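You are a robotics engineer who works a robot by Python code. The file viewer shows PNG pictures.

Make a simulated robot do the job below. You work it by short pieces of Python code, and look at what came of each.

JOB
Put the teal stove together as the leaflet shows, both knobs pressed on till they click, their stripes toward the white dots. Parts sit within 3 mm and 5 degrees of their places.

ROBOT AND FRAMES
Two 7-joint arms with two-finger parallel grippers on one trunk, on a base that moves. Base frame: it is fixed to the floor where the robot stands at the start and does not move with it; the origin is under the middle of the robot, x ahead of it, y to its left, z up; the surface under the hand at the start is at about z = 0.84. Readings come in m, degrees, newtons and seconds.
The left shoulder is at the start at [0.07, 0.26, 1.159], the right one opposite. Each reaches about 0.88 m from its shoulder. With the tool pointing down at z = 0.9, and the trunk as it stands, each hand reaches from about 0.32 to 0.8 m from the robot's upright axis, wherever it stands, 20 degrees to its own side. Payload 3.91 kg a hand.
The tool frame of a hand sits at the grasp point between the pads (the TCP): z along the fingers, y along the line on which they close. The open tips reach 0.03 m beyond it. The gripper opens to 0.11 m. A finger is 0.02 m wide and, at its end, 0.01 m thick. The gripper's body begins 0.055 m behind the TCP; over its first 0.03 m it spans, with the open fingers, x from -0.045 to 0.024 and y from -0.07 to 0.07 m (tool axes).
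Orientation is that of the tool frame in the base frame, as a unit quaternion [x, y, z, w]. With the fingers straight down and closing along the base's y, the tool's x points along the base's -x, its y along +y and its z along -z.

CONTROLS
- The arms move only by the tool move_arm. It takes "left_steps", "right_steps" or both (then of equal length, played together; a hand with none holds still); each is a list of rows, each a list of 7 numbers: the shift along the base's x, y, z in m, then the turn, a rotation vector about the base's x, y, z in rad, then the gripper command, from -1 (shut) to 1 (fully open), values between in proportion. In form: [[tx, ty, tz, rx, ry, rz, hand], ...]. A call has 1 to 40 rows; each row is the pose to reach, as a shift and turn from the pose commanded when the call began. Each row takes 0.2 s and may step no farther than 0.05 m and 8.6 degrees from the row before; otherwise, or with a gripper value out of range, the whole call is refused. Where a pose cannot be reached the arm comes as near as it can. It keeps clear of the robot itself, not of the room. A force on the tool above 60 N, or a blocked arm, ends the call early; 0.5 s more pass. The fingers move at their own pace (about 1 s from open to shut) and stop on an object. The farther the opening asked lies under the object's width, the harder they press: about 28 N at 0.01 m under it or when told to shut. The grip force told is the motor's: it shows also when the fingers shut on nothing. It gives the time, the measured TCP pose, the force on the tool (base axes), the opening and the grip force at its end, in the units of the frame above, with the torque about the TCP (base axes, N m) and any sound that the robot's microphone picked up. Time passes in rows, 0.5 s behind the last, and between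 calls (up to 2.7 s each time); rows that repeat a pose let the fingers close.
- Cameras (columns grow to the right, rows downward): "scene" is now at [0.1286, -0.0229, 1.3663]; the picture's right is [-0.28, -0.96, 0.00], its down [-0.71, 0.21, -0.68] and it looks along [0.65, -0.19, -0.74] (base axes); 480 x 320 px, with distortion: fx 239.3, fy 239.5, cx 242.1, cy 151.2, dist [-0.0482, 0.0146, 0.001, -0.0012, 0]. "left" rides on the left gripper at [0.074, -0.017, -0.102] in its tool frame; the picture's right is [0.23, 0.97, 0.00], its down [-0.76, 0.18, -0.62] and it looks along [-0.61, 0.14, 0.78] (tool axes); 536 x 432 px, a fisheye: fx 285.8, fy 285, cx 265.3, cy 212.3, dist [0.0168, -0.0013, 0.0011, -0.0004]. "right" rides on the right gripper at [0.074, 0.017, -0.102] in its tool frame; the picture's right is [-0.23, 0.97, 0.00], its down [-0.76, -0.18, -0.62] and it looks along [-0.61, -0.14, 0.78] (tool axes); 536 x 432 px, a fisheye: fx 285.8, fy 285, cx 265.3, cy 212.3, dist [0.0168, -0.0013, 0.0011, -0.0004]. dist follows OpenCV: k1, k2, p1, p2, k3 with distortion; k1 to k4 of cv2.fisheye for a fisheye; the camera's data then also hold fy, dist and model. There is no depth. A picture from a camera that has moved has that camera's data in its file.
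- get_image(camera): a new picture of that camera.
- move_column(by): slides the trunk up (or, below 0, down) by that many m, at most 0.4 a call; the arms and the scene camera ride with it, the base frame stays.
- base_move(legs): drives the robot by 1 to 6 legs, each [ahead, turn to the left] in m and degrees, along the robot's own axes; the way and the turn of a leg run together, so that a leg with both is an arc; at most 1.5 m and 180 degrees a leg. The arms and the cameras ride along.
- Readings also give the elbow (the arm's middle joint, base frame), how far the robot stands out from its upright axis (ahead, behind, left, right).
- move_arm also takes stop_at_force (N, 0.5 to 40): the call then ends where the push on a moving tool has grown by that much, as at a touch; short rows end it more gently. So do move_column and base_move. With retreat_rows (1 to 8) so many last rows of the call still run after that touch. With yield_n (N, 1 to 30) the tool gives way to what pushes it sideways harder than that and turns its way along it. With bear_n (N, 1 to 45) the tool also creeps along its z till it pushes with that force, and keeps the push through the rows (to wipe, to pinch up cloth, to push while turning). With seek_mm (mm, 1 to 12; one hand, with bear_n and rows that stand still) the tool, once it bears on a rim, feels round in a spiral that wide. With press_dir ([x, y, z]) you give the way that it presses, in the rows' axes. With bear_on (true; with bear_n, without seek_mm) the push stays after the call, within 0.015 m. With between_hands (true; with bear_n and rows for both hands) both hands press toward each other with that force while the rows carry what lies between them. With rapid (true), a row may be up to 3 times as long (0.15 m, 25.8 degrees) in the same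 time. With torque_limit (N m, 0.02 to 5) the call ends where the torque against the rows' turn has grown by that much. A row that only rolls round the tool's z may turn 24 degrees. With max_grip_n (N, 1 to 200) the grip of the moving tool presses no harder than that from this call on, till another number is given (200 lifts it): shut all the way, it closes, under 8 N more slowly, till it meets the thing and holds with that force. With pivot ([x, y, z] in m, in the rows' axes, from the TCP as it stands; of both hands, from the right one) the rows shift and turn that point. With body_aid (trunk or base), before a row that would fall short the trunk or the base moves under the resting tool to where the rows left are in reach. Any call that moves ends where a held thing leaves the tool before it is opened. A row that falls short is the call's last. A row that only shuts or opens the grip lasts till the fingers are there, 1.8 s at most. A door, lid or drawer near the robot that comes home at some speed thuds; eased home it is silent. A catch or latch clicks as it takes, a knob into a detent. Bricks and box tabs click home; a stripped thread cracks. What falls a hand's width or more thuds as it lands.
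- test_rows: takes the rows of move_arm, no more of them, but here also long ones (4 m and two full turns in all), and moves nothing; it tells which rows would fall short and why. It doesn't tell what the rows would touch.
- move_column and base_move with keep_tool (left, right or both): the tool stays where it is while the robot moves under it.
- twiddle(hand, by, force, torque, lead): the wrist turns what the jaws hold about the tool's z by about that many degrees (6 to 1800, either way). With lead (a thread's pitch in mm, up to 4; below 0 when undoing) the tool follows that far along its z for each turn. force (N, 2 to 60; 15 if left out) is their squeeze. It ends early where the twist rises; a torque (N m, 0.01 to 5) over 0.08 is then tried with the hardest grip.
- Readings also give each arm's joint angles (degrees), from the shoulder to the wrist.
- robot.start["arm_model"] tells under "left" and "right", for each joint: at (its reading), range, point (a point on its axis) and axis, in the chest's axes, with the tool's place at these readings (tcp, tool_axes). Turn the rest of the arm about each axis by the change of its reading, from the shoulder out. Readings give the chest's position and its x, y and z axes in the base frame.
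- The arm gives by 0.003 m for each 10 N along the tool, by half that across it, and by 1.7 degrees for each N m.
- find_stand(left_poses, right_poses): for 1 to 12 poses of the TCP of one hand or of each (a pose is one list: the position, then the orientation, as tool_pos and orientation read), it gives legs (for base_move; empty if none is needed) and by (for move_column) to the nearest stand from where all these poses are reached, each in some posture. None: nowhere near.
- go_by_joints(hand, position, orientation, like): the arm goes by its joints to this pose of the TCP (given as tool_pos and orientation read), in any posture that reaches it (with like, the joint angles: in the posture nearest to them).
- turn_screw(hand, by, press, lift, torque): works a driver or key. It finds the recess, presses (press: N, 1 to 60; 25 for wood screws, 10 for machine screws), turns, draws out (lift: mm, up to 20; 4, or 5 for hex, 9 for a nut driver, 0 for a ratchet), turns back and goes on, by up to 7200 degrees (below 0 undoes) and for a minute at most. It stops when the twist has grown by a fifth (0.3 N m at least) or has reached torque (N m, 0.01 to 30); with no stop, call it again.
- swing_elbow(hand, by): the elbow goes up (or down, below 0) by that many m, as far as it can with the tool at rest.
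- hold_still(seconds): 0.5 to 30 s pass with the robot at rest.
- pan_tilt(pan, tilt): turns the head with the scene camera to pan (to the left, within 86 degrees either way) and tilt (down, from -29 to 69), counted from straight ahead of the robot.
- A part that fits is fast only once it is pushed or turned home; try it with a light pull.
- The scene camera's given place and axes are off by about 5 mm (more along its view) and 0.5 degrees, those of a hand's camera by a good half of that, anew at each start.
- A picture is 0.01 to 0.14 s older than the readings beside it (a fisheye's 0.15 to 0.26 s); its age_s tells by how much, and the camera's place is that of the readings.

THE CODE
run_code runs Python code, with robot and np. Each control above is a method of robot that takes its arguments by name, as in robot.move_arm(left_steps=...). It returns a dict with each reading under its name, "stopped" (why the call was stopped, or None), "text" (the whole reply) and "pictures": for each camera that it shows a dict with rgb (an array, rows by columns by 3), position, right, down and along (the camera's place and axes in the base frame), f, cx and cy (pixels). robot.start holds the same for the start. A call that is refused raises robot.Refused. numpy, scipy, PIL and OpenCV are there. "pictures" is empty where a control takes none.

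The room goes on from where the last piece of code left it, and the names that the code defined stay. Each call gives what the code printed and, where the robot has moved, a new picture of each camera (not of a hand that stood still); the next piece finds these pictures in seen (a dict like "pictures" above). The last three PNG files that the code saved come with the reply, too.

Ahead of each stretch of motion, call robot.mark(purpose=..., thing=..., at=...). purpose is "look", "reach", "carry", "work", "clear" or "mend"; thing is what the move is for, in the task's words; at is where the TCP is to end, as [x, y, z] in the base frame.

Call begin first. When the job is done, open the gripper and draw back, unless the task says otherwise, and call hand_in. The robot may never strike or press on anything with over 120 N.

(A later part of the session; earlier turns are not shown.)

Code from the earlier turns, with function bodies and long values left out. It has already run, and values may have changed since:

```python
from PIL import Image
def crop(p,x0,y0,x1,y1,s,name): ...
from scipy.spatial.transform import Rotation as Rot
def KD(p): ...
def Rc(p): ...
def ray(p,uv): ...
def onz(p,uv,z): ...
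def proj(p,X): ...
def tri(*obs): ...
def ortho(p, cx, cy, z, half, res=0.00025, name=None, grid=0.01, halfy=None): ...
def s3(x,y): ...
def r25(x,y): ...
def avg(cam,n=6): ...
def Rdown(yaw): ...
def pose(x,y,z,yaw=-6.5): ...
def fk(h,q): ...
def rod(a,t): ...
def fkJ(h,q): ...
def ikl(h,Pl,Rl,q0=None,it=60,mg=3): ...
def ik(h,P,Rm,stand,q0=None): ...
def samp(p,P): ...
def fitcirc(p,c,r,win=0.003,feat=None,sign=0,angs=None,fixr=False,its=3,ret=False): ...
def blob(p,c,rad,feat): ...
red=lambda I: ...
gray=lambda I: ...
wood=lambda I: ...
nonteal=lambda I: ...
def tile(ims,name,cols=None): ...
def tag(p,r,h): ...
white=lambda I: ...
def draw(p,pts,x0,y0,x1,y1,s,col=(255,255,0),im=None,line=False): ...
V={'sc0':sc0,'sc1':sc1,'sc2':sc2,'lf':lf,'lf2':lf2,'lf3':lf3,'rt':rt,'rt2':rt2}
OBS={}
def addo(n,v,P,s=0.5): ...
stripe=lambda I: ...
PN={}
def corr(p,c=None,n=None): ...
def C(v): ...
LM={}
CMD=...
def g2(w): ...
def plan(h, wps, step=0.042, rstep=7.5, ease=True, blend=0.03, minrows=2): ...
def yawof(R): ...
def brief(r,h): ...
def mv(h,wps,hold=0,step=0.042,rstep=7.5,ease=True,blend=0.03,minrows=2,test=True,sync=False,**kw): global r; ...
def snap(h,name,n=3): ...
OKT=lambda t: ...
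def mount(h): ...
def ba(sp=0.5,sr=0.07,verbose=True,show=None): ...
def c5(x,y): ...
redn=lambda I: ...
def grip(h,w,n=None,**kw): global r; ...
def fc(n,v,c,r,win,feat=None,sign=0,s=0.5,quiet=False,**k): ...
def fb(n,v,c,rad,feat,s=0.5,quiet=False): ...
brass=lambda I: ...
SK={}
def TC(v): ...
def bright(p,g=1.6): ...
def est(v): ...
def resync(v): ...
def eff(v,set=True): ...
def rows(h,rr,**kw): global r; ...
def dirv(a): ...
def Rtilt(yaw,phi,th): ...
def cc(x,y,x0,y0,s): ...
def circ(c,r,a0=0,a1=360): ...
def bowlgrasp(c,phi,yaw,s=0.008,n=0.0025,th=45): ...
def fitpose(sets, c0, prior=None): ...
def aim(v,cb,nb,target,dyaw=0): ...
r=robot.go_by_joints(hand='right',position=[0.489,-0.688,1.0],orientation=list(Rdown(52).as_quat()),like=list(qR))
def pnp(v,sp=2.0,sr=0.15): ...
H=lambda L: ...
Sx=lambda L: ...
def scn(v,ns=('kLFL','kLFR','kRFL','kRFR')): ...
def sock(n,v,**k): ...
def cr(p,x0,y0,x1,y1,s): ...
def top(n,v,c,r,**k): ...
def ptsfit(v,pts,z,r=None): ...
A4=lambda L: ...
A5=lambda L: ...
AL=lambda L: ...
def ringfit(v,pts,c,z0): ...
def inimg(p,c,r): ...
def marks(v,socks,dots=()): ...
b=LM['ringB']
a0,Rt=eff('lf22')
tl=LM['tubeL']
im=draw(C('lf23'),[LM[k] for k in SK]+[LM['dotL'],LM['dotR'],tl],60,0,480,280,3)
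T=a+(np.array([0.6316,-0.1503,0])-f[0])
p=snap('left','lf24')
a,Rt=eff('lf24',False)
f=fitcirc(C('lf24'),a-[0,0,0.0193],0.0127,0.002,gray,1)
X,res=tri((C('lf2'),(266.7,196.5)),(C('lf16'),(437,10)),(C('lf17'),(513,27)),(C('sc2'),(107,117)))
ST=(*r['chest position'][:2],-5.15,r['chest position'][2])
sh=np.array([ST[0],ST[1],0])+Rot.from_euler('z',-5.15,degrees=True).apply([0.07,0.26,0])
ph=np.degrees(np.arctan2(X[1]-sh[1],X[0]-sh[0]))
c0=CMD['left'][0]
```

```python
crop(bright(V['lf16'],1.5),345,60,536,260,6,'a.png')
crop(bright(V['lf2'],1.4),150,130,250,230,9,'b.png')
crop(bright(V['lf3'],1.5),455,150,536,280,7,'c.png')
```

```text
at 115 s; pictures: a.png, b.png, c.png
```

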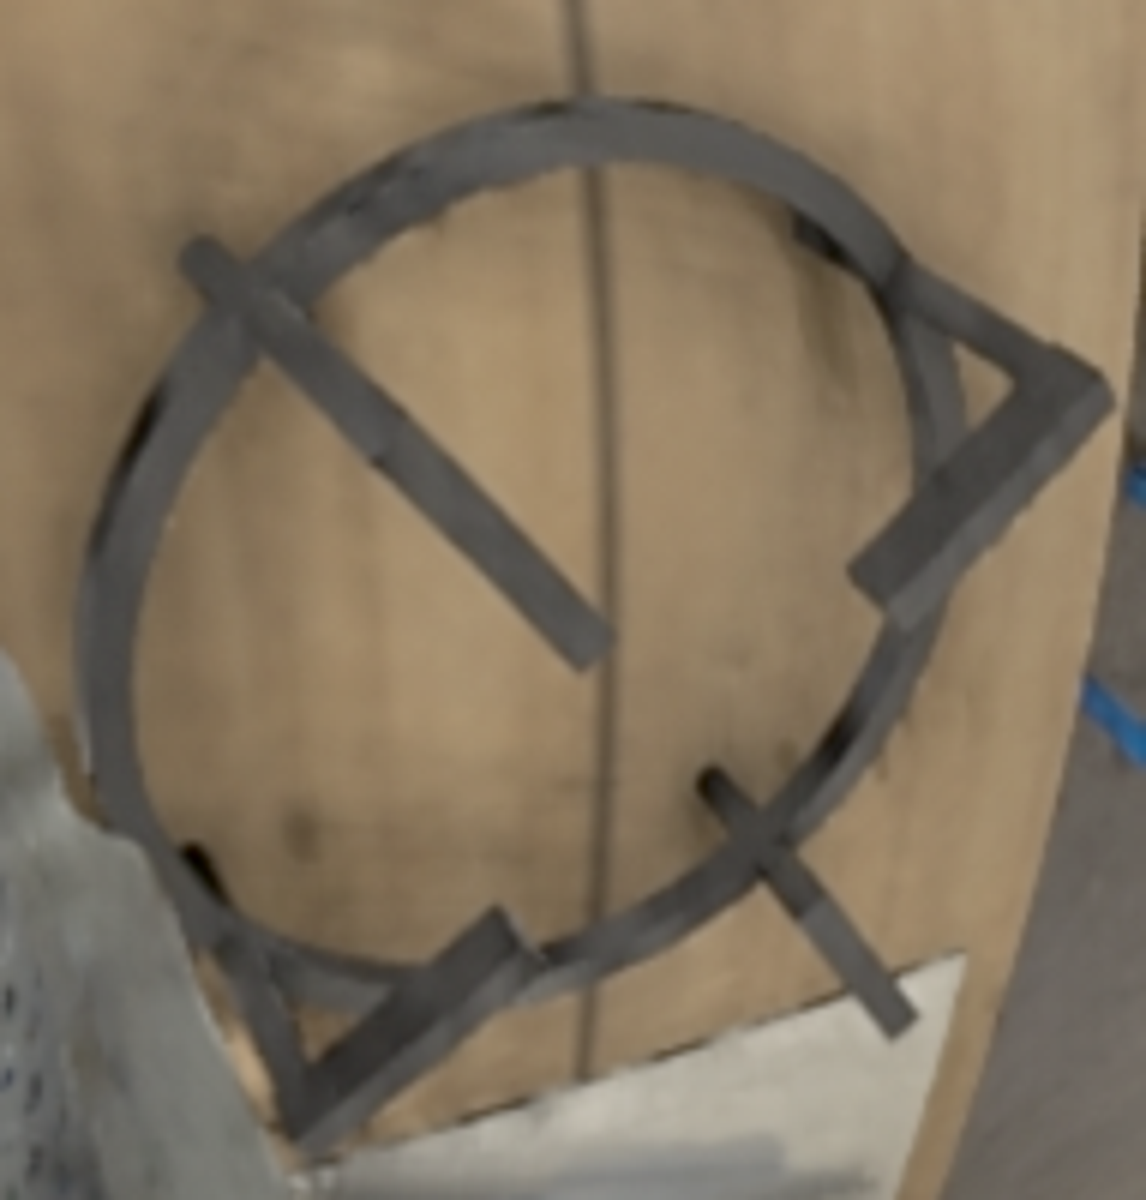

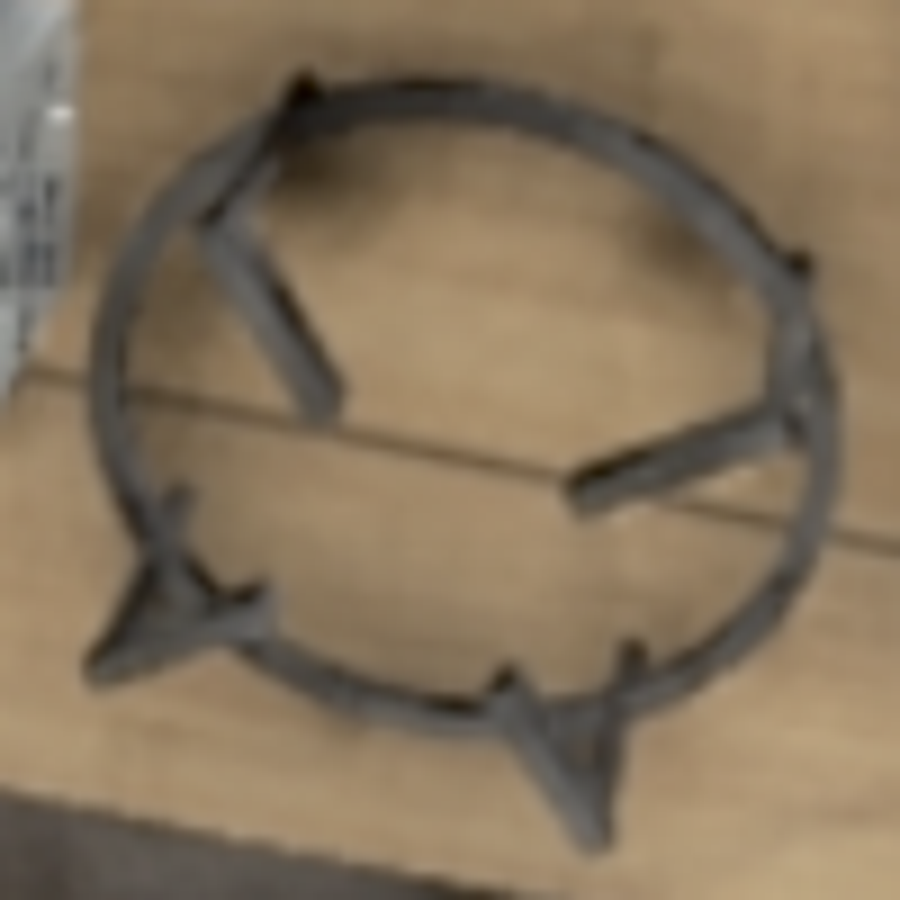

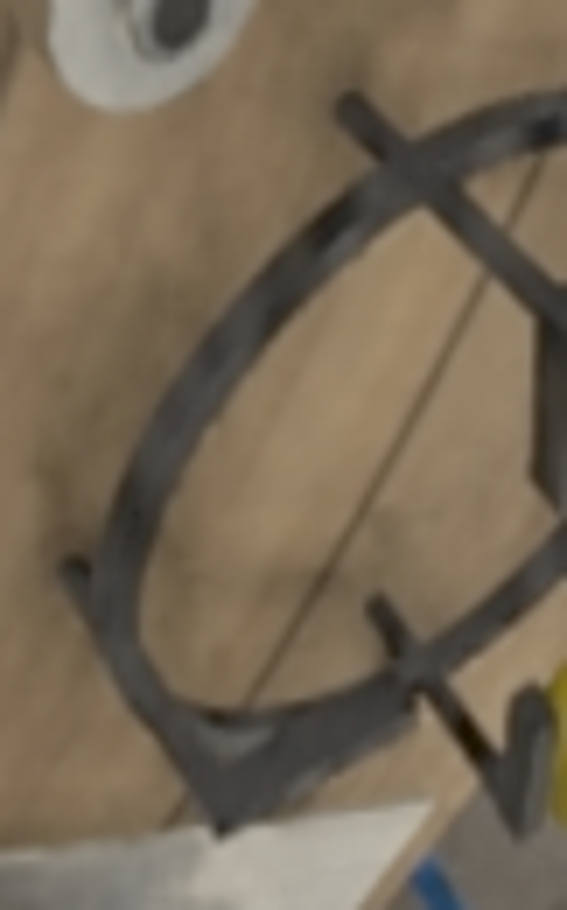

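```python
A=lambda x,y:(C('lf16'),cc(x,y,345,60,6));B=lambda x,y:(C('lf2'),cc(x,y,150,130,9));D=lambda x,y:(C('lf3'),cc(x,y,455,150,7))
ft=[tri(A(203,258),B(797,268),D(352,108)),tri(A(192,860),B(303,88),D(75,570)),tri(A(713,783),B(180,497),D(378,607)),tri(A(812,228),B(634,655))]
tp=[tri(A(598,652),B(580,505)),tri(A(533,972),B(322,420)),tri(A(812,912),B(268,620)),tri(A(902,615),B(497,700))]
to=[tri(A(403,445),B(795,428)),tri(A(303,1147),B(215,243),D(222,825)),tri(A(905,1026),B(92,677),D(522,832)),tri(A(1105,392),B(597,847))]
for L in (ft,tp,to):
    c=np.mean([x[0] for x in L],0);print('centre',c)
    for x,e in L: d=x-c;print('  ',x,'r %.4f a %.1f'%(np.hypot(*d[:2]),np.degrees(np.arctan2(d[1],d[0]))),np.abs(e).max())
print(tri(A(252,305),B(795,310),D(410,170)),tri(A(760,848),B(160,555),D(420,672)))
```

```text
centre [0.8804 0.0673 0.8397]
   [0.84   0.1401 0.8391] r 0.0833 a 119.0 0.6
   [0.8073 0.0271 0.8403] r 0.0835 a -151.2 0.2
   [ 0.9217 -0.0067  0.8389] r 0.0847 a -60.9 0.5
   [0.9528 0.1086 0.8406] r 0.0833 a 29.7 0.0
centre [0.879  0.0684 0.915 ]
   [0.8602 0.1024 0.9147] r 0.0389 a 118.9 1.3
   [0.845  0.0491 0.916 ] r 0.0391 a -150.5 0.8
   [0.8969 0.036  0.916 ] r 0.0370 a -61.1 0.5
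   [0.914  0.0859 0.9134] r 0.0392 a 26.7 0.8
centre [0.8796 0.0682 0.9135]
   [0.8368 0.144  0.9151] r 0.0871 a 119.4 2.7
   [0.8048 0.0275 0.9142] r 0.0850 a -151.5 0.9
   [ 0.9217 -0.0082  0.9121] r 0.0872 a -61.1 1.8
   [0.9549 0.1093 0.9126] r 0.0859 a 28.6 1.4
(array([0.839 , 0.1403, 0.8604]), [array([-0.4,  0.1]), array([-0.2,  0.1]), array([ 0.2, -0.2])]) (array([ 0.9204, -0.0056,  0.8622]), [array([ 0.1, -0.3]), array([-0.3, -0.6]), array([0.6, 0. ])])
at 115 s; pictures: none, as the robot has not moved
```

```python
LM['ringS']=np.array([0.915,0.209,0.854]);b=LM['ringS']
R_=Rtilt(210,210,15);zt=R_.as_matrix()[:,2];G=np.array([b[0],b[1],0.8445])-zt*0.03;print(G)
c0=CMD['left'][0]
robot.mark(purpose="clear",thing="big brass ring",at=list(c0+[0,0,0.05]))
t=mv('left',[(c0+[0,0.004,0.055],),(G+[-0.06,-0.015,0.125],R_),(G+[0,0,0.04],R_),(G,R_)],test='only');assert OKT(t)
grip('left',0.078)
robot.mark(purpose="reach",thing="small brass ring",at=list(G))
mv('left',[(c0+[0,0.004,0.055],),([0.74,0.1,1.025],Rtilt(220,210,8),0.07),(G+[-0.04,0,0.115],R_,0.064),(G+[0,0,0.035],R_)],blend=0.022)
p=snap('left','lf25');a,Rt=eff('lf25',False);s=snap('scene','sc21')
c=blob(C('lf25'),b,0.016,lambda I:-gray(I));f=fc('ringS','lf25',c,0.0097,0.003,gray,1)
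crop(s,160,120,345,200,6,'b.png')
```

```text
[0.9083 0.2051 0.8735]
16 every row is in reach
left t 115.1 pos [0.6322, -0.149, 0.9856] yaw -130.3 z [-0.001  0.002 -1.   ] F [-0.3, 0.2, 0.7] T [0.02, 0.0, 0.03] w 0.0782 g 0.1 q [103.4, 12.4, -110.9, 110.0, -68.7, 6.4, 61.3] stopped: None
   > left_mean force: [0.37, 0.07, -0.02]
   > right_mean force: [0.4, 0.02, -0.22]
   > left joints allow a turn about the tool's z of: [240.0, -110.0]
left t 118.7 pos [0.9068, 0.2045, 0.9096] yaw -149.8 z [ 0.223  0.134 -0.966] F [0.3, -0.6, -0.2] T [0.02, 0.03, 0.0] w 0.0633 g 0.0 q [90.1, 26.5, -129.0, 39.3, -54.3, 16.5, -31.4] stopped: None
   > left joints allow a turn about the tool's z of: [150.0, -250.0]
eff [0.9069 0.2054 0.9111] yaw -149.89 read [0.9068 0.2045 0.9096] cmd [0.9083 0.2051 0.9085]
ringS lf25 [0.9153 0.2091 0.854 ] 0.00967 0.19 72
at 119 s; pictures: scene, left, b.png
```

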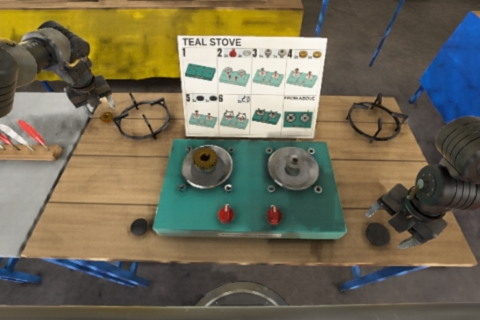

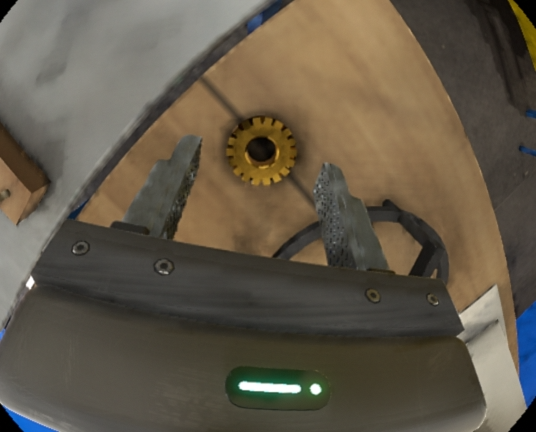

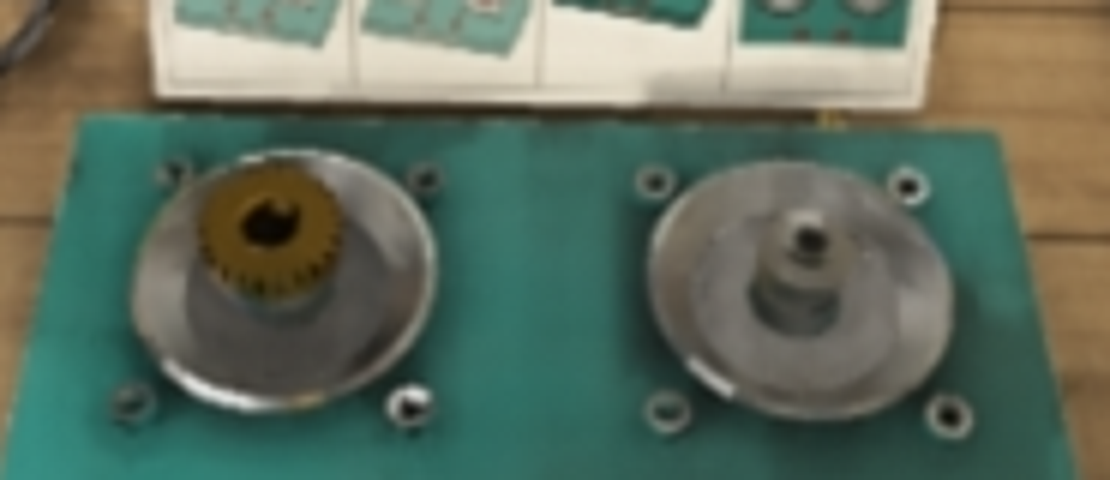

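```python
G=np.array([f[0][0],f[0][1],0.8445])-zt*0.03;eff('lf25')
mv('left',[(G,None,0.06)],step=0.018)
grip('left',0.0)
p=snap('left','lf26');a0,Rt0=eff('lf26');f=fitcirc(C('lf26'),b,0.0097,0.003,gray,1);print(f)
off=Rt0.T@(f[0]-a0);print('ring top in tool',off)
tr=LM['tubeR'];c0=CMD['left'][0];RP_=Rtilt(145,145,15);T=np.array([tr[0]+0.0004,tr[1],0.9655])-RP_.apply(off)
W=[(c0+[-0.02,0,0.11],),([0.72,0.05,1.04],Rtilt(195,195,15)),([0.62,-0.2,1.04],Rtilt(165,165,15)),(T+[0,0.003,0.038],RP_),(T+[0,0,0.015],)]
mv('left',W+[(T-[0,0,0.004],)],blend=0.022,test='only');
```

```text
eff [0.9069 0.2054 0.9111] yaw -149.89 read [0.9068 0.2045 0.9096] cmd [0.9083 0.2051 0.9085]
left t 119.8 pos [0.9096, 0.206, 0.8715] yaw -149.7 z [ 0.223  0.132 -0.966] F [0.9, 0.3, 0.1] T [0.02, -0.01, 0.0] w 0.0604 g 0.1 q [84.3, 22.8, -130.9, 30.1, -50.6, 20.4, -32.2] stopped: None
   > left joints allow a turn about the tool's z of: [150.0, -220.0]
left t 120.9 pos [0.9101, 0.206, 0.8715] yaw -149.7 z [ 0.223  0.132 -0.966] F [-0.6, 0.2, 0.6] T [-0.03, -0.01, -0.01] w 0.043 g 27.6 q [84.2, 22.7, -130.9, 29.9, -50.6, 20.5, -32.2] stopped: None
   > left_mean force: [-0.3, 0.01, 0.64]
   > right_mean force: [-0.11, -0.28, 0.12]
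   > left joints allow a turn about the tool's z of: [150.0, -220.0]
eff [0.9118 0.2057 0.871 ] yaw -149.88 read [0.9101 0.206  0.8715] cmd [0.9086 0.2052 0.8735]
(array([0.9176, 0.2097, 0.854 ]), np.float64(0.00966), np.float64(0.15), 68)
ring top in tool [ 0.0024 -0.0005  0.0182]
22 every row is in reach
at 121 s; pictures: scene, left
```

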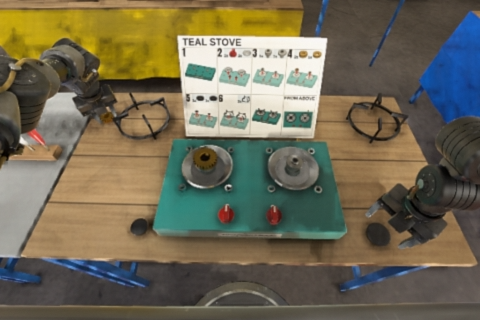

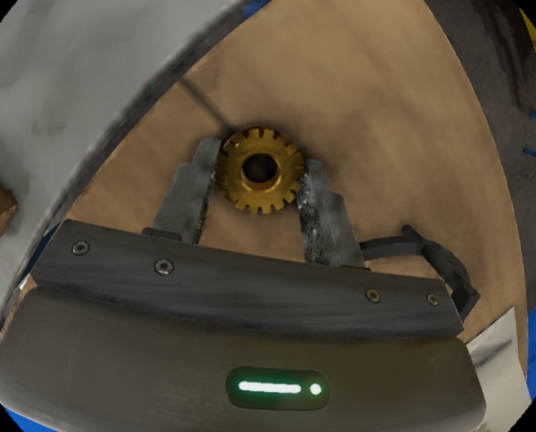

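```python
robot.mark(purpose="carry",thing="small brass ring",at=list(T))
mv('left',W,blend=0.022)
p=snap('left','lf27')
im=draw(C('lf27'),[LM[k] for k in SK]+[LM['dotL'],LM['dotR'],tr],60,0,480,280,3);Image.fromarray(im).save('a.png')
```

```text
left t 125.5 pos [0.6, -0.3691, 0.998] yaw 145.0 z [ 0.212 -0.146 -0.966] F [0.3, 0.4, -0.9] T [-0.01, 0.01, 0.01] w 0.043 g 27.8 q [104.9, -16.7, -107.9, 92.1, -64.7, -1.2, -10.3] stopped: None
   > left joints allow a turn about the tool's z of: [110.0, -190.0]
at 126 s; pictures: scene, left, a.png
```

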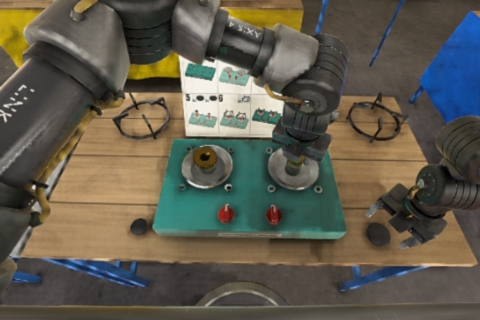

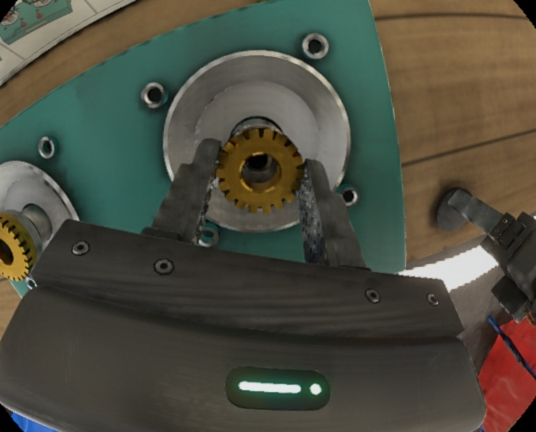

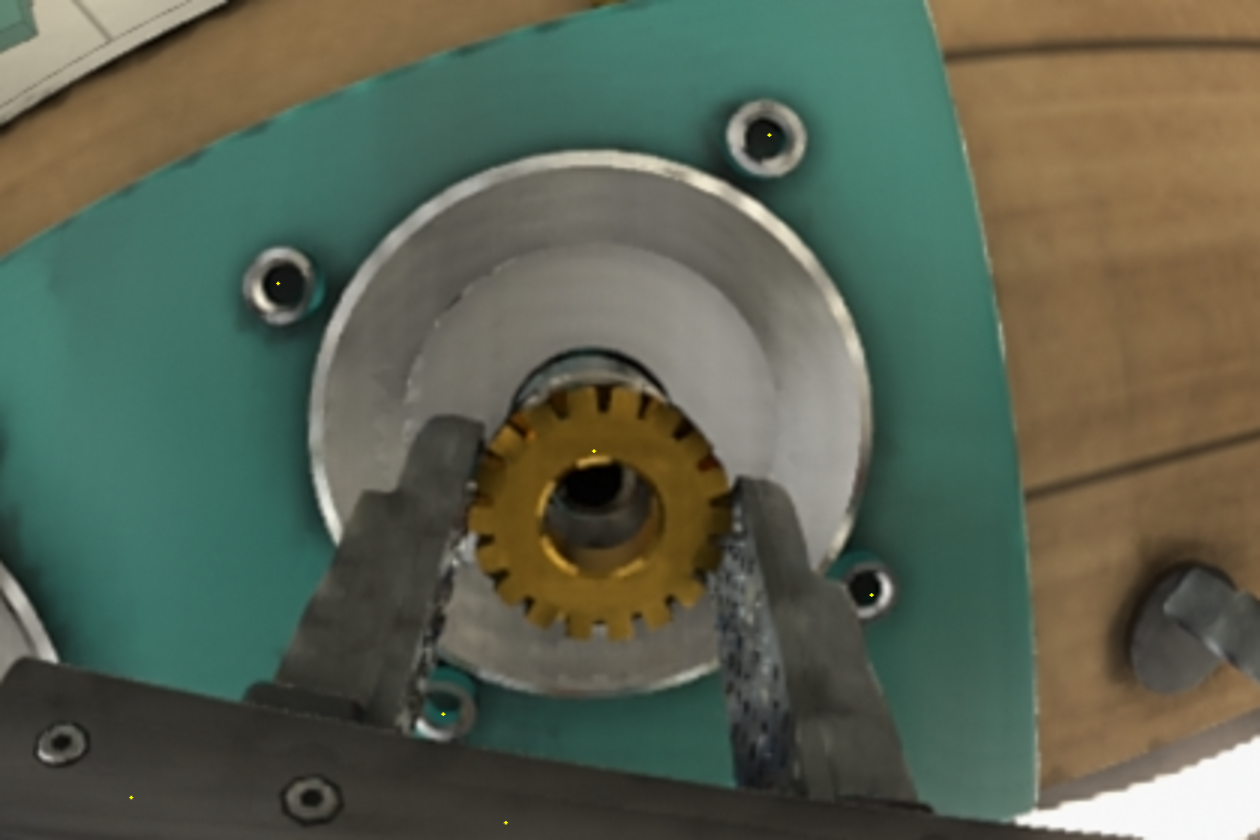

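```python
OBS[('kRFR','lf27')]=(cc(869,592,60,0,3),0.7);OBS[('kRFL','lf27')]=(cc(444,713,60,0,3),0.7)
marks('lf27',['kRBR','kRBL','kLBR']);a,Rt=eff('lf27')
f=fitcirc(C('lf27'),a+Rt@off,0.0097,0.002,gray,1);print(f,a+Rt@off)
print('boss seen',onz(C('lf27'),cc(592,483,60,0,3),0.9575))
d=np.array([0.6069,-0.3725,0])-(a+Rt@off);d[2]=0;print(d);assert np.linalg.norm(d)<0.005
zs=a[2]-((a+Rt@off)[2]-0.9655)
mv('left',[(a+d-[0,0,0.005],),([*(a+d)[:2],zs-0.005],)],step=0.005,blend=0.001,ease=False,stop_at_force=5)
p=snap('left','lf28');PN['lf28']=PN['lf27'].copy()
marks('lf28',['kRBR','kRBL','kLBR']);a,Rt=eff('lf28',False);print(a+Rt@off)
crop(bright(p,1.2),200,110,320,230,6,'a.png')
```

```text
kRBR lf27 [ 0.6576 -0.4358  0.9178] 0.0095 0.06 72
kRBL lf27 [ 0.6709 -0.3207  0.9178] 0.00933 0.19 72
kLBR lf27 [ 0.6824 -0.216   0.9178] 0.00975 0.17 72
pnp lf27 [ 0.19 -0.54  1.72  0.06 -0.03  0.04] {'kRFR': 0.6, 'kRFL': 0.4, 'kRBR': 0.2, 'kRBL': 0.3, 'kLBR': 0.4}
eff [ 0.6002 -0.3687  0.9992] yaw 145.00 read [ 0.6    -0.3691  0.998 ] cmd [ 0.6009 -0.3687  0.9975]
(array([ 0.6055, -0.3728,  0.9822]), np.float64(0.00996), np.float64(0.21), 72) [ 0.6062 -0.3723  0.9822]
boss seen [ 0.606  -0.3714  0.9575]
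[ 0.0007 -0.0002  0.    ]
left t 127.1 pos [0.6016, -0.3697, 0.983] yaw 145.0 z [ 0.212 -0.146 -0.966] F [0.5, -0.4, 0.3] T [0.0, -0.01, 0.0] w 0.043 g 27.9 q [103.2, -17.1, -109.1, 91.4, -64.0, -2.6, -10.8] stopped: stopped in row 5 (left hand): the force on the tool changed by as much as was asked; the commanded pose now lies on the row's line, as far along as the tool got
   > left joints allow a turn about the tool's z of: [100.0, -190.0]
   > stopped in row 5 (left hand): the force on the tool changed by as much as was asked; the commanded pose now lies on the row's line, as far along as the tool got
kRBR lf28 [ 0.6589 -0.4371  0.9178] 0.0097 0.07 72
kRBL lf28 [ 0.672  -0.3194  0.9178] 0.00965 0.11 72
kLBR lf28 [ 0.6839 -0.2123  0.9178] 0.00999 0.16 72
pnp lf28 [-0.23 -0.95 -0.53  0.09 -0.    0.06] {'kRBR': 0.2, 'kRBL': 0.5, 'kLBR': 0.3}
eff [ 0.6012 -0.3689  0.9828] yaw 145.09 read [ 0.6016 -0.3697  0.983 ] cmd [ 0.6016 -0.3697  0.983 ]
[ 0.6072 -0.3725  0.9658]
at 127 s; pictures: scene, left, a.png
```

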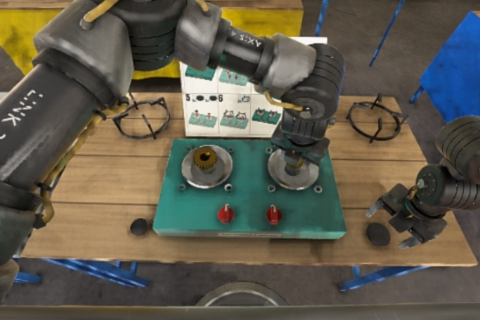

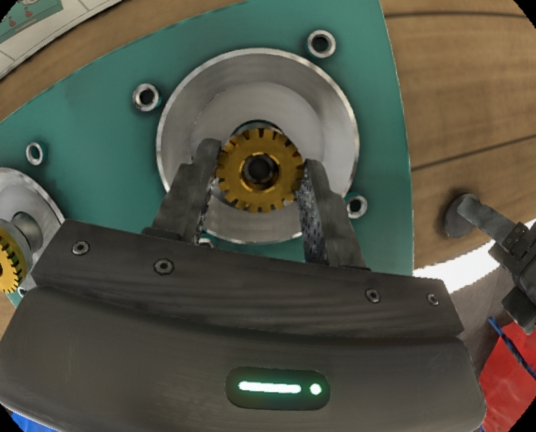

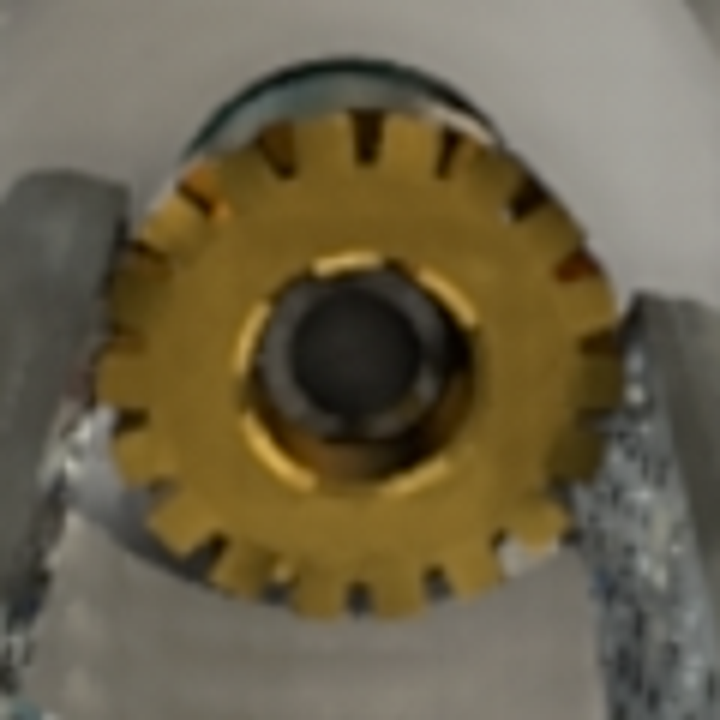

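```python
ob=[]
for v,uv in (('lf',(38,91)),('lf24',(51,17)),('lf6',(67,77)),('sc21',(139,227)),('lf21',(302,251))): ob.append((C(v),uv))
X,res=tri(*ob);print(X,res);LM['capS']=X
c0=CMD['left'][0]
W=[(c0+[-0.003,0.005,0.05],),([0.585,-0.08,1.03],Rtilt(225,200,5),0.062),([0.565,0.025,0.995],Rdown(255)),([X[0]+0.012,X[1],0.935],Rdown(263.5)),([X[0],X[1],0.905],)]
t=mv('left',W+[([X[0],X[1],0.872],)],blend=0.02,test='only');assert OKT(t)
robot.mark(purpose="clear",thing="small brass ring",at=list(c0+[0,0,0.05]))
grip('left',0.062)
robot.mark(purpose="reach",thing="small burner cap",at=[X[0],X[1],0.873])
mv('left',W,blend=0.02)
p=snap('left','lf29');a,Rt=eff('lf29',False);s=snap('scene','sc22')
tile([cr(bright(p,1.5),210,85,320,195,5),cr(bright(V['rt19'],1.5),215,75,325,185,5),cr(bright(V['rt5'],1.5),400,145,510,255,5),cr(bright(V['lf22'],1.5),250,200,360,310,5),cr(bright(V['rt4'],1.5),385,120,495,230,5),cr(bright(V['lf10'],1.5),205,200,275,270,7.8)],'a.png',3)
```

```text
[0.5106 0.0324 0.8476] [array([ 0. , -0.4]), array([-0.4,  0.6]), array([-1.5,  0.1]), array([ 0.7, -0.2]), array([ 0.3, -1. ])]
21 every row is in reach
left t 127.6 pos [0.6018, -0.3699, 0.9828] yaw 145.0 z [ 0.212 -0.146 -0.966] F [0.2, -0.6, -0.3] T [-0.01, -0.05, 0.01] w 0.062 g 0.0 q [103.2, -17.1, -109.1, 91.3, -64.0, -2.6, -10.8] stopped: None
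   > left_mean force: [0.03, 0.23, 0.3]
   > right_mean force: [-0.08, 0.38, 0.18]
   > left joints allow a turn about the tool's z of: [100.0, -190.0]
left t 132.0 pos [0.5109, 0.0321, 0.9031] yaw -96.6 z [ 0.  0. -1.] F [0.6, -0.3, 0.4] T [0.03, 0.03, 0.02] w 0.062 g 0.1 q [93.9, 37.5, -122.6, 141.2, -67.4, -21.0, 97.2] stopped: None
   > left joints allow a turn about the tool's z of: [270.0, -70.0]
eff [0.51   0.033  0.9042] yaw -96.40 read [0.5109 0.0321 0.9031] cmd [0.5106 0.0324 0.905 ]
at 132 s; pictures: scene, left, a.png
```

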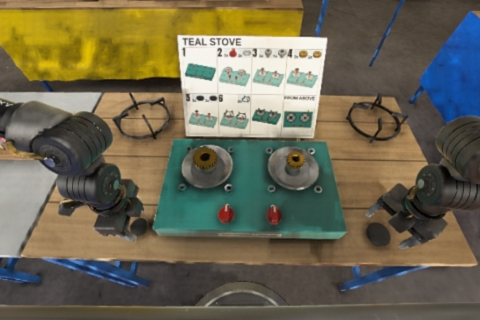

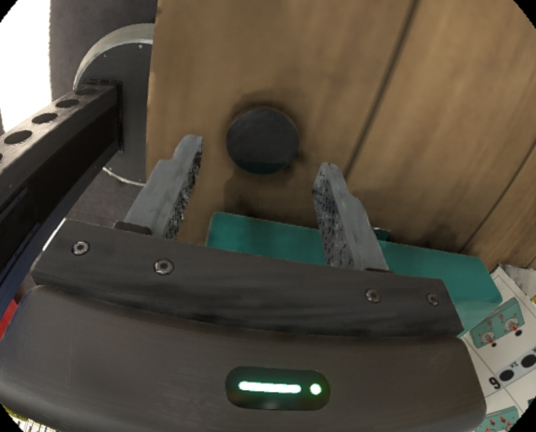

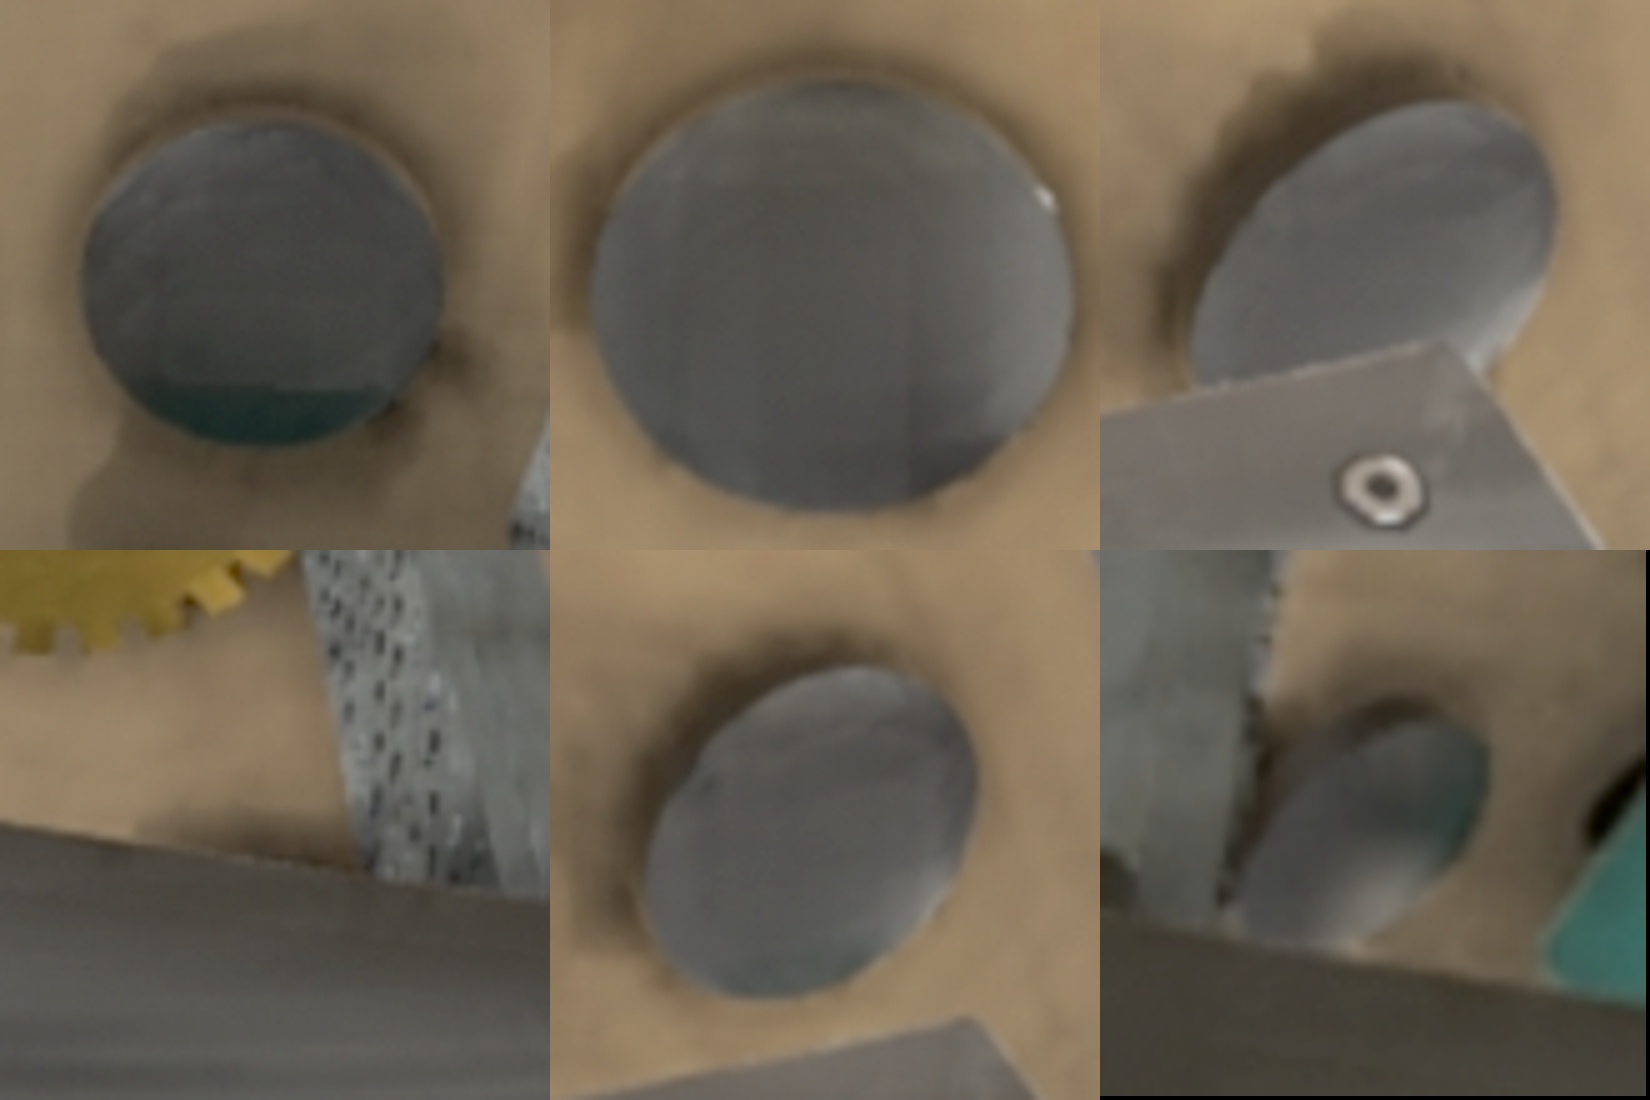

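```python
for v in ('lf29','lf','lf24'):
    f=fc('capS',v,[0.5106,0.0324,0.8495],0.022,0.004,wood,1,angs=inimg(C(v),[0.5106,0.0324,0.8495],0.025))
print(tri(*[(C(v),OBS[('capS',v)][0]) for v in ('lf29','lf','lf24')]))
f=fitcirc(C('rt19'),[0.4352,-0.5697,0.8495],0.0305,0.003,wood,1);print(f)
cB=f[0];eff('rt19')
robot.mark(purpose="reach",thing="big burner cap",at=[cB[0],cB[1],0.8735])
mv('right',[([cB[0],cB[1],0.8735],None,0.078)],step=0.016)
p=snap('right','rt20');a,Rt=eff('rt20',False)
print(fitcirc(C('rt20'),cB,0.0305,0.004,wood,1))
print(fitcirc(TC('rt20'),(0,0,0.8495-a[2]),0.0305,0.004,wood,1))
crop(bright(p,1.4),180,90,360,230,5,'a.png')
```

```text
capS lf29 [0.5107 0.0343 0.8495] 0.02175 0.21 72
capS lf [0.5109 0.0327 0.8495] 0.02184 0.43 72
capS lf24 [0.5108 0.0349 0.8495] 0.02228 0.28 51
(array([0.5108, 0.0344, 0.8504]), [array([0.1, 0.5]), array([0.4, 0.2]), array([-0.3,  0.6])])
(array([ 0.4348, -0.5695,  0.8495]), np.float64(0.03047), np.float64(0.31), 72)
eff [ 0.4373 -0.5706  0.9153] yaw 120.16 read [ 0.4351 -0.5718  0.9156] cmd [ 0.4357 -0.5703  0.915 ]
right t 133.6 pos [0.4323, -0.5684, 0.8748] yaw 120.3 z [-0.002  0.004 -1.   ] F [-0.1, -0.3, 0.7] T [-0.02, 0.02, 0.01] w 0.0778 g 0.0 q [89.4, 56.1, -125.0, 138.8, -65.0, -26.0, 41.5] stopped: None
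   > right joints allow a turn about the tool's z of: [130.0, -210.0]
eff [ 0.4331 -0.5674  0.8753] yaw 120.15 read [ 0.4323 -0.5684  0.8748] cmd [ 0.4348 -0.5695  0.8735]
(array([ 0.433 , -0.5673,  0.8495]), np.float64(0.03094), np.float64(0.2), 72)
(array([-0.    ,  0.    , -0.0258]), np.float64(0.03091), np.float64(0.21), 72)
at 134 s; pictures: scene, right, a.png
```

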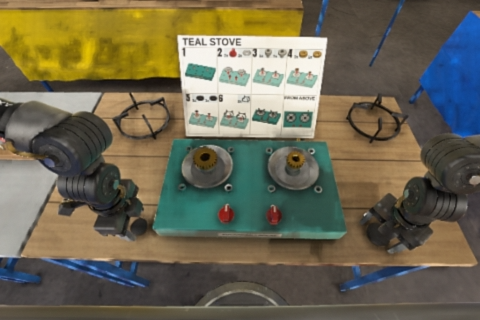

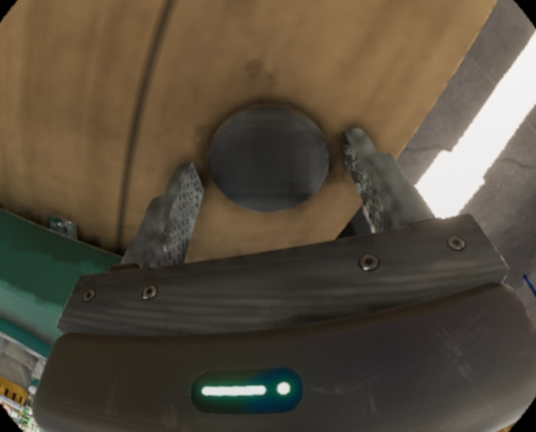

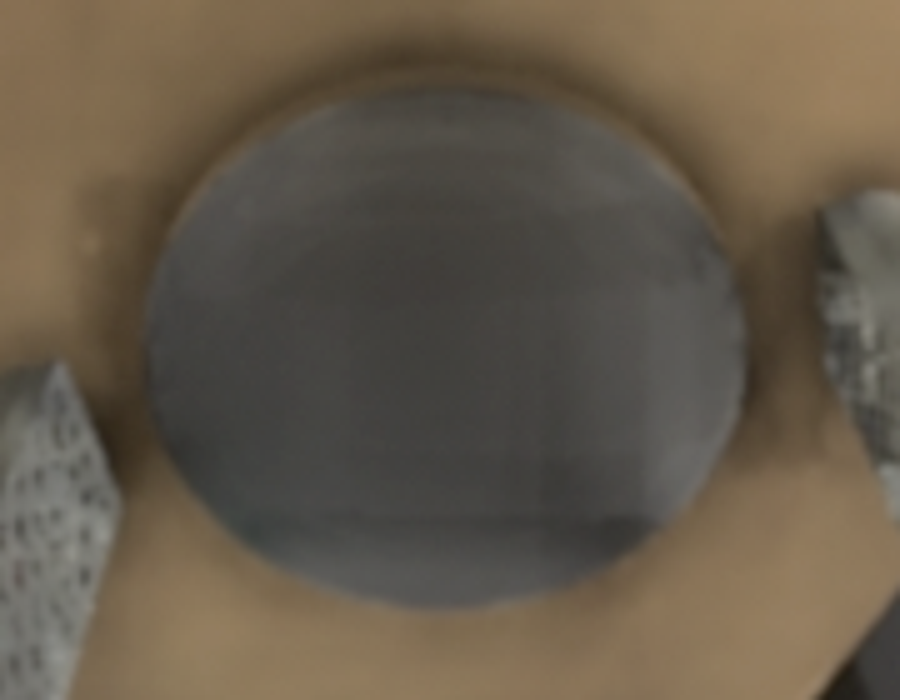

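```python
grip('right',0.0)
p=snap('right','rt21');a,Rt=eff('rt21')
AN=list(range(-55,60,4))+list(range(125,235,4))
print(fitcirc(TC('rt21'),(0,0,-0.025),0.0305,0.003,wood,1,angs=AN))
assert 0.054<r['right_gripper_width']<0.064
c0=CMD['right'][0];tl=np.array([0.6319,-0.1498,0.9655])
robot.mark(purpose="carry",thing="big burner cap",at=[tl[0],tl[1],0.995])
mv('right',[(c0+[0.008,0,0.04],),([0.51,-0.555,0.99],),([0.57,-0.46,1.035],),([tl[0],tl[1],1.034],Rdown(125)),([tl[0],tl[1],1.011],)],blend=0.02,step=0.038)
p=snap('right','rt22')
marks('rt22',['kLBL','kLFR'],['dotL','dotR']);a,Rt=eff('rt22',False)
im=draw(C('rt22'),[LM[k] for k in SK]+[LM['dotL'],LM['dotR'],tl],60,0,480,280,3);Image.fromarray(im).save('a.png')
for z in (-0.022,-0.024,-0.026): print(fitcirc(TC('rt21'),(0,0,z),0.0305,0.003,wood,1,angs=AN),fitcirc(TC('rt22'),(0,0,z),0.0305,0.002,None,angs=AN))
```

```text
right t 134.7 pos [0.4325, -0.5685, 0.8748] yaw 120.3 z [-0.002  0.004 -1.   ] F [-0.5, 0.1, 1.6] T [-0.01, 0.03, 0.01] w 0.058 g 28.0 q [89.4, 56.2, -124.9, 138.7, -64.9, -25.9, 41.3] stopped: None
   > left_mean force: [-0.26, -0.13, -0.16]
   > right_mean force: [-0.32, 0.02, 0.35]
   > right joints allow a turn about the tool's z of: [130.0, -210.0]
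eff [ 0.4333 -0.5676  0.8752] yaw 120.18 read [ 0.4325 -0.5685  0.8748] cmd [ 0.4348 -0.5695  0.8735]
(array([ 0.0002,  0.0005, -0.025 ]), np.float64(0.03068), np.float64(0.17), 57)
right t 138.8 pos [0.6304, -0.153, 1.0101] yaw 125.2 z [-0.004  0.002 -1.   ] F [0.5, -0.4, -0.8] T [-0.03, 0.02, 0.01] w 0.058 g 28.0 q [106.2, -14.6, -109.1, 83.9, -68.4, 18.1, 58.8] stopped: None
   > right joints allow a turn about the tool's z of: [120.0, -140.0]
kLBL rt22 [ 0.6971 -0.0992  0.9178] 0.00973 0.15 72
kLFR rt22 [ 0.5686 -0.2025  0.9178] 0.00975 0.12 72
dotL rt22 [ 0.5249 -0.196   0.91  ]
dotR rt22 [ 0.513 -0.305  0.91 ]
pnp rt22 [-1.31 -0.07  0.31  0.06  0.06 -0.27] {'kLBL': 0.1, 'kLFR': 0.2, 'dotL': 0.0, 'dotR': 0.1}
eff [ 0.6312 -0.1522  1.0106] yaw 124.96 read [ 0.6304 -0.153   1.0101] cmd [ 0.6319 -0.1498  1.011 ]
(array([ 0.0019,  0.0003, -0.022 ]), np.float64(0.02994), np.float64(0.16), 57) (array([ 0.0023,  0.0001, -0.022 ]), np.float64(0.02964), np.float64(0.26), 44)
(array([ 0.0008,  0.0005, -0.024 ]), np.float64(0.03042), np.float64(0.15), 57) (array([ 0.0022,  0.0003, -0.024 ]), np.float64(0.03092), np.float64(0.25), 53)
(array([-0.0003,  0.0008, -0.026 ]), np.float64(0.03091), np.float64(0.17), 57) (array([ 0.0012,  0.0007, -0.026 ]), np.float64(0.03155), np.float64(0.35), 52)
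at 139 s; pictures: scene, right, a.png
```

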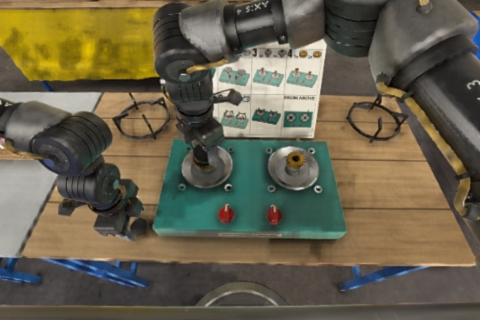

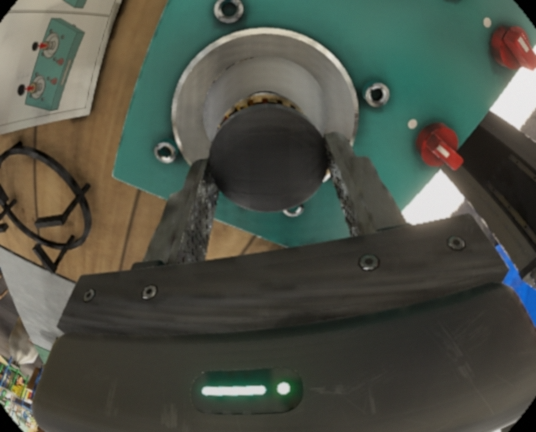

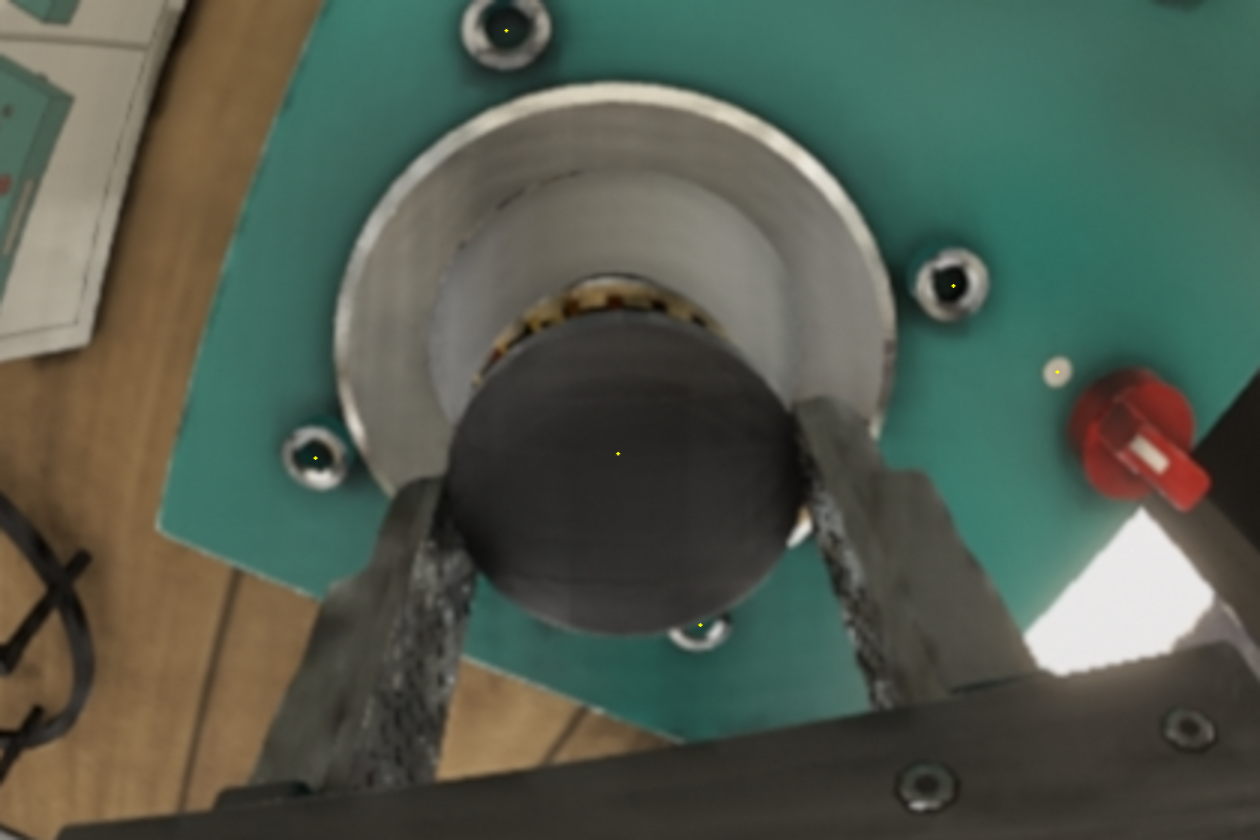

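```python
eff('rt22');T=np.array([0.6312,-0.1486,1.003])
mv('right',[(T,)],step=0.006)
p=snap('right','rt23');PN['rt23']=PN['rt22'].copy()
marks('rt23',['kLBL','kLFR','kLBR'],['dotL','dotR']);a,Rt=eff('rt23',False)
```

```text
eff [ 0.6312 -0.1522  1.0106] yaw 124.96 read [ 0.6304 -0.153   1.0101] cmd [ 0.6319 -0.1498  1.011 ]
right t 139.6 pos [0.6312, -0.1483, 1.0032] yaw 125.2 z [-0.004  0.002 -1.   ] F [0.7, -0.1, -1.2] T [-0.02, -0.03, 0.01] w 0.058 g 28.0 q [105.3, -15.5, -109.7, 82.6, -68.0, 17.8, 58.5] stopped: None
   > right joints allow a turn about the tool's z of: [120.0, -130.0]
kLBL rt23 [ 0.6966 -0.0986  0.9178] 0.00972 0.17 72
kLFR rt23 [ 0.5671 -0.2     0.9178] 0.00966 0.15 72
kLBR rt23 [ 0.6824 -0.214   0.9178] 0.00947 0.07 36
dotL rt23 [ 0.5233 -0.1933  0.91  ]
dotR rt23 [ 0.5103 -0.3019  0.91  ]
pnp rt23 [-0.94 -0.66  0.84 -0.01  0.08  0.18] {'kLBL': 0.2, 'kLFR': 0.6, 'kLBR': 0.5, 'dotL': 0.0, 'dotR': 0.1}
eff [ 0.6317 -0.1479  1.003 ] yaw 125.49 read [ 0.6312 -0.1483  1.0032] cmd [ 0.6312 -0.1486  1.003 ]
at 140 s; pictures: scene, right
```

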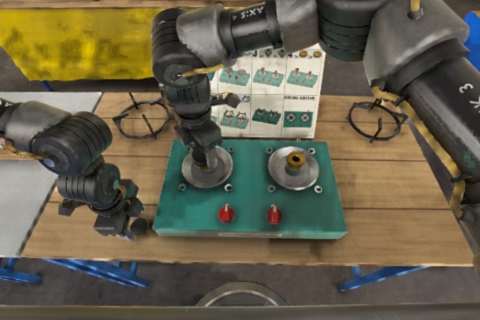

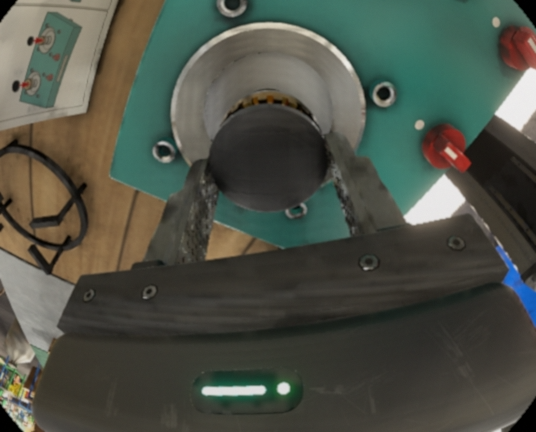

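```python
eff('rt23')
mv('right',[([0.6313,-0.1485,0.990],)],step=0.004,ease=False,stop_at_force=4)
p=snap('right','rt24');PN['rt24']=PN['rt23'].copy()
marks('rt24',['kLBL','kLFR','kLBR'],['dotL','dotR']);a,Rt=eff('rt24',False)
tile([cr(bright(V[v],1.4),190,80,350,230,4) for v in ('rt23','rt24')],'a.png')
```

```text
eff [ 0.6317 -0.1479  1.003 ] yaw 125.49 read [ 0.6312 -0.1483  1.0032] cmd [ 0.6312 -0.1486  1.003 ]
right t 140.9 pos [0.6318, -0.1487, 0.9953] yaw 125.2 z [-0.003  0.004 -1.   ] F [1.1, 0.2, 0.8] T [0.02, -0.01, 0.05] w 0.058 g 27.7 q [104.6, -15.4, -110.1, 82.6, -67.8, 17.0, 58.4] stopped: stopped in row 4 (right hand): the force on the tool changed by as much as was asked; the commanded pose now lies on the row's line, as far along as the tool got
   > right joints allow a turn about the tool's z of: [120.0, -130.0]
   > stopped in row 4 (right hand): the force on the tool changed by as much as was asked; the commanded pose now lies on the row's line, as far along as the tool got
kLBL rt24 [ 0.6951 -0.098   0.9178] 0.00991 0.1 72
kLFR rt24 [ 0.5652 -0.2017  0.9178] 0.00964 0.08 72
kLBR rt24 [ 0.6819 -0.2146  0.9178] 0.00962 0.09 37
dotL rt24 [ 0.5211 -0.195   0.91  ]
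dotR rt24 [ 0.5087 -0.3048  0.91  ]
pnp rt24 [ 0.05 -0.74 -0.34 -0.02  0.04  0.14] {'kLBL': 0.3, 'kLFR': 0.3, 'kLBR': 0.5, 'dotL': 0.1, 'dotR': 0.1}
eff [ 0.6317 -0.148   0.995 ] yaw 125.48 read [ 0.6318 -0.1487  0.9953] cmd [ 0.6318 -0.1487  0.9953]
at 141 s; pictures: scene, right, a.png
```

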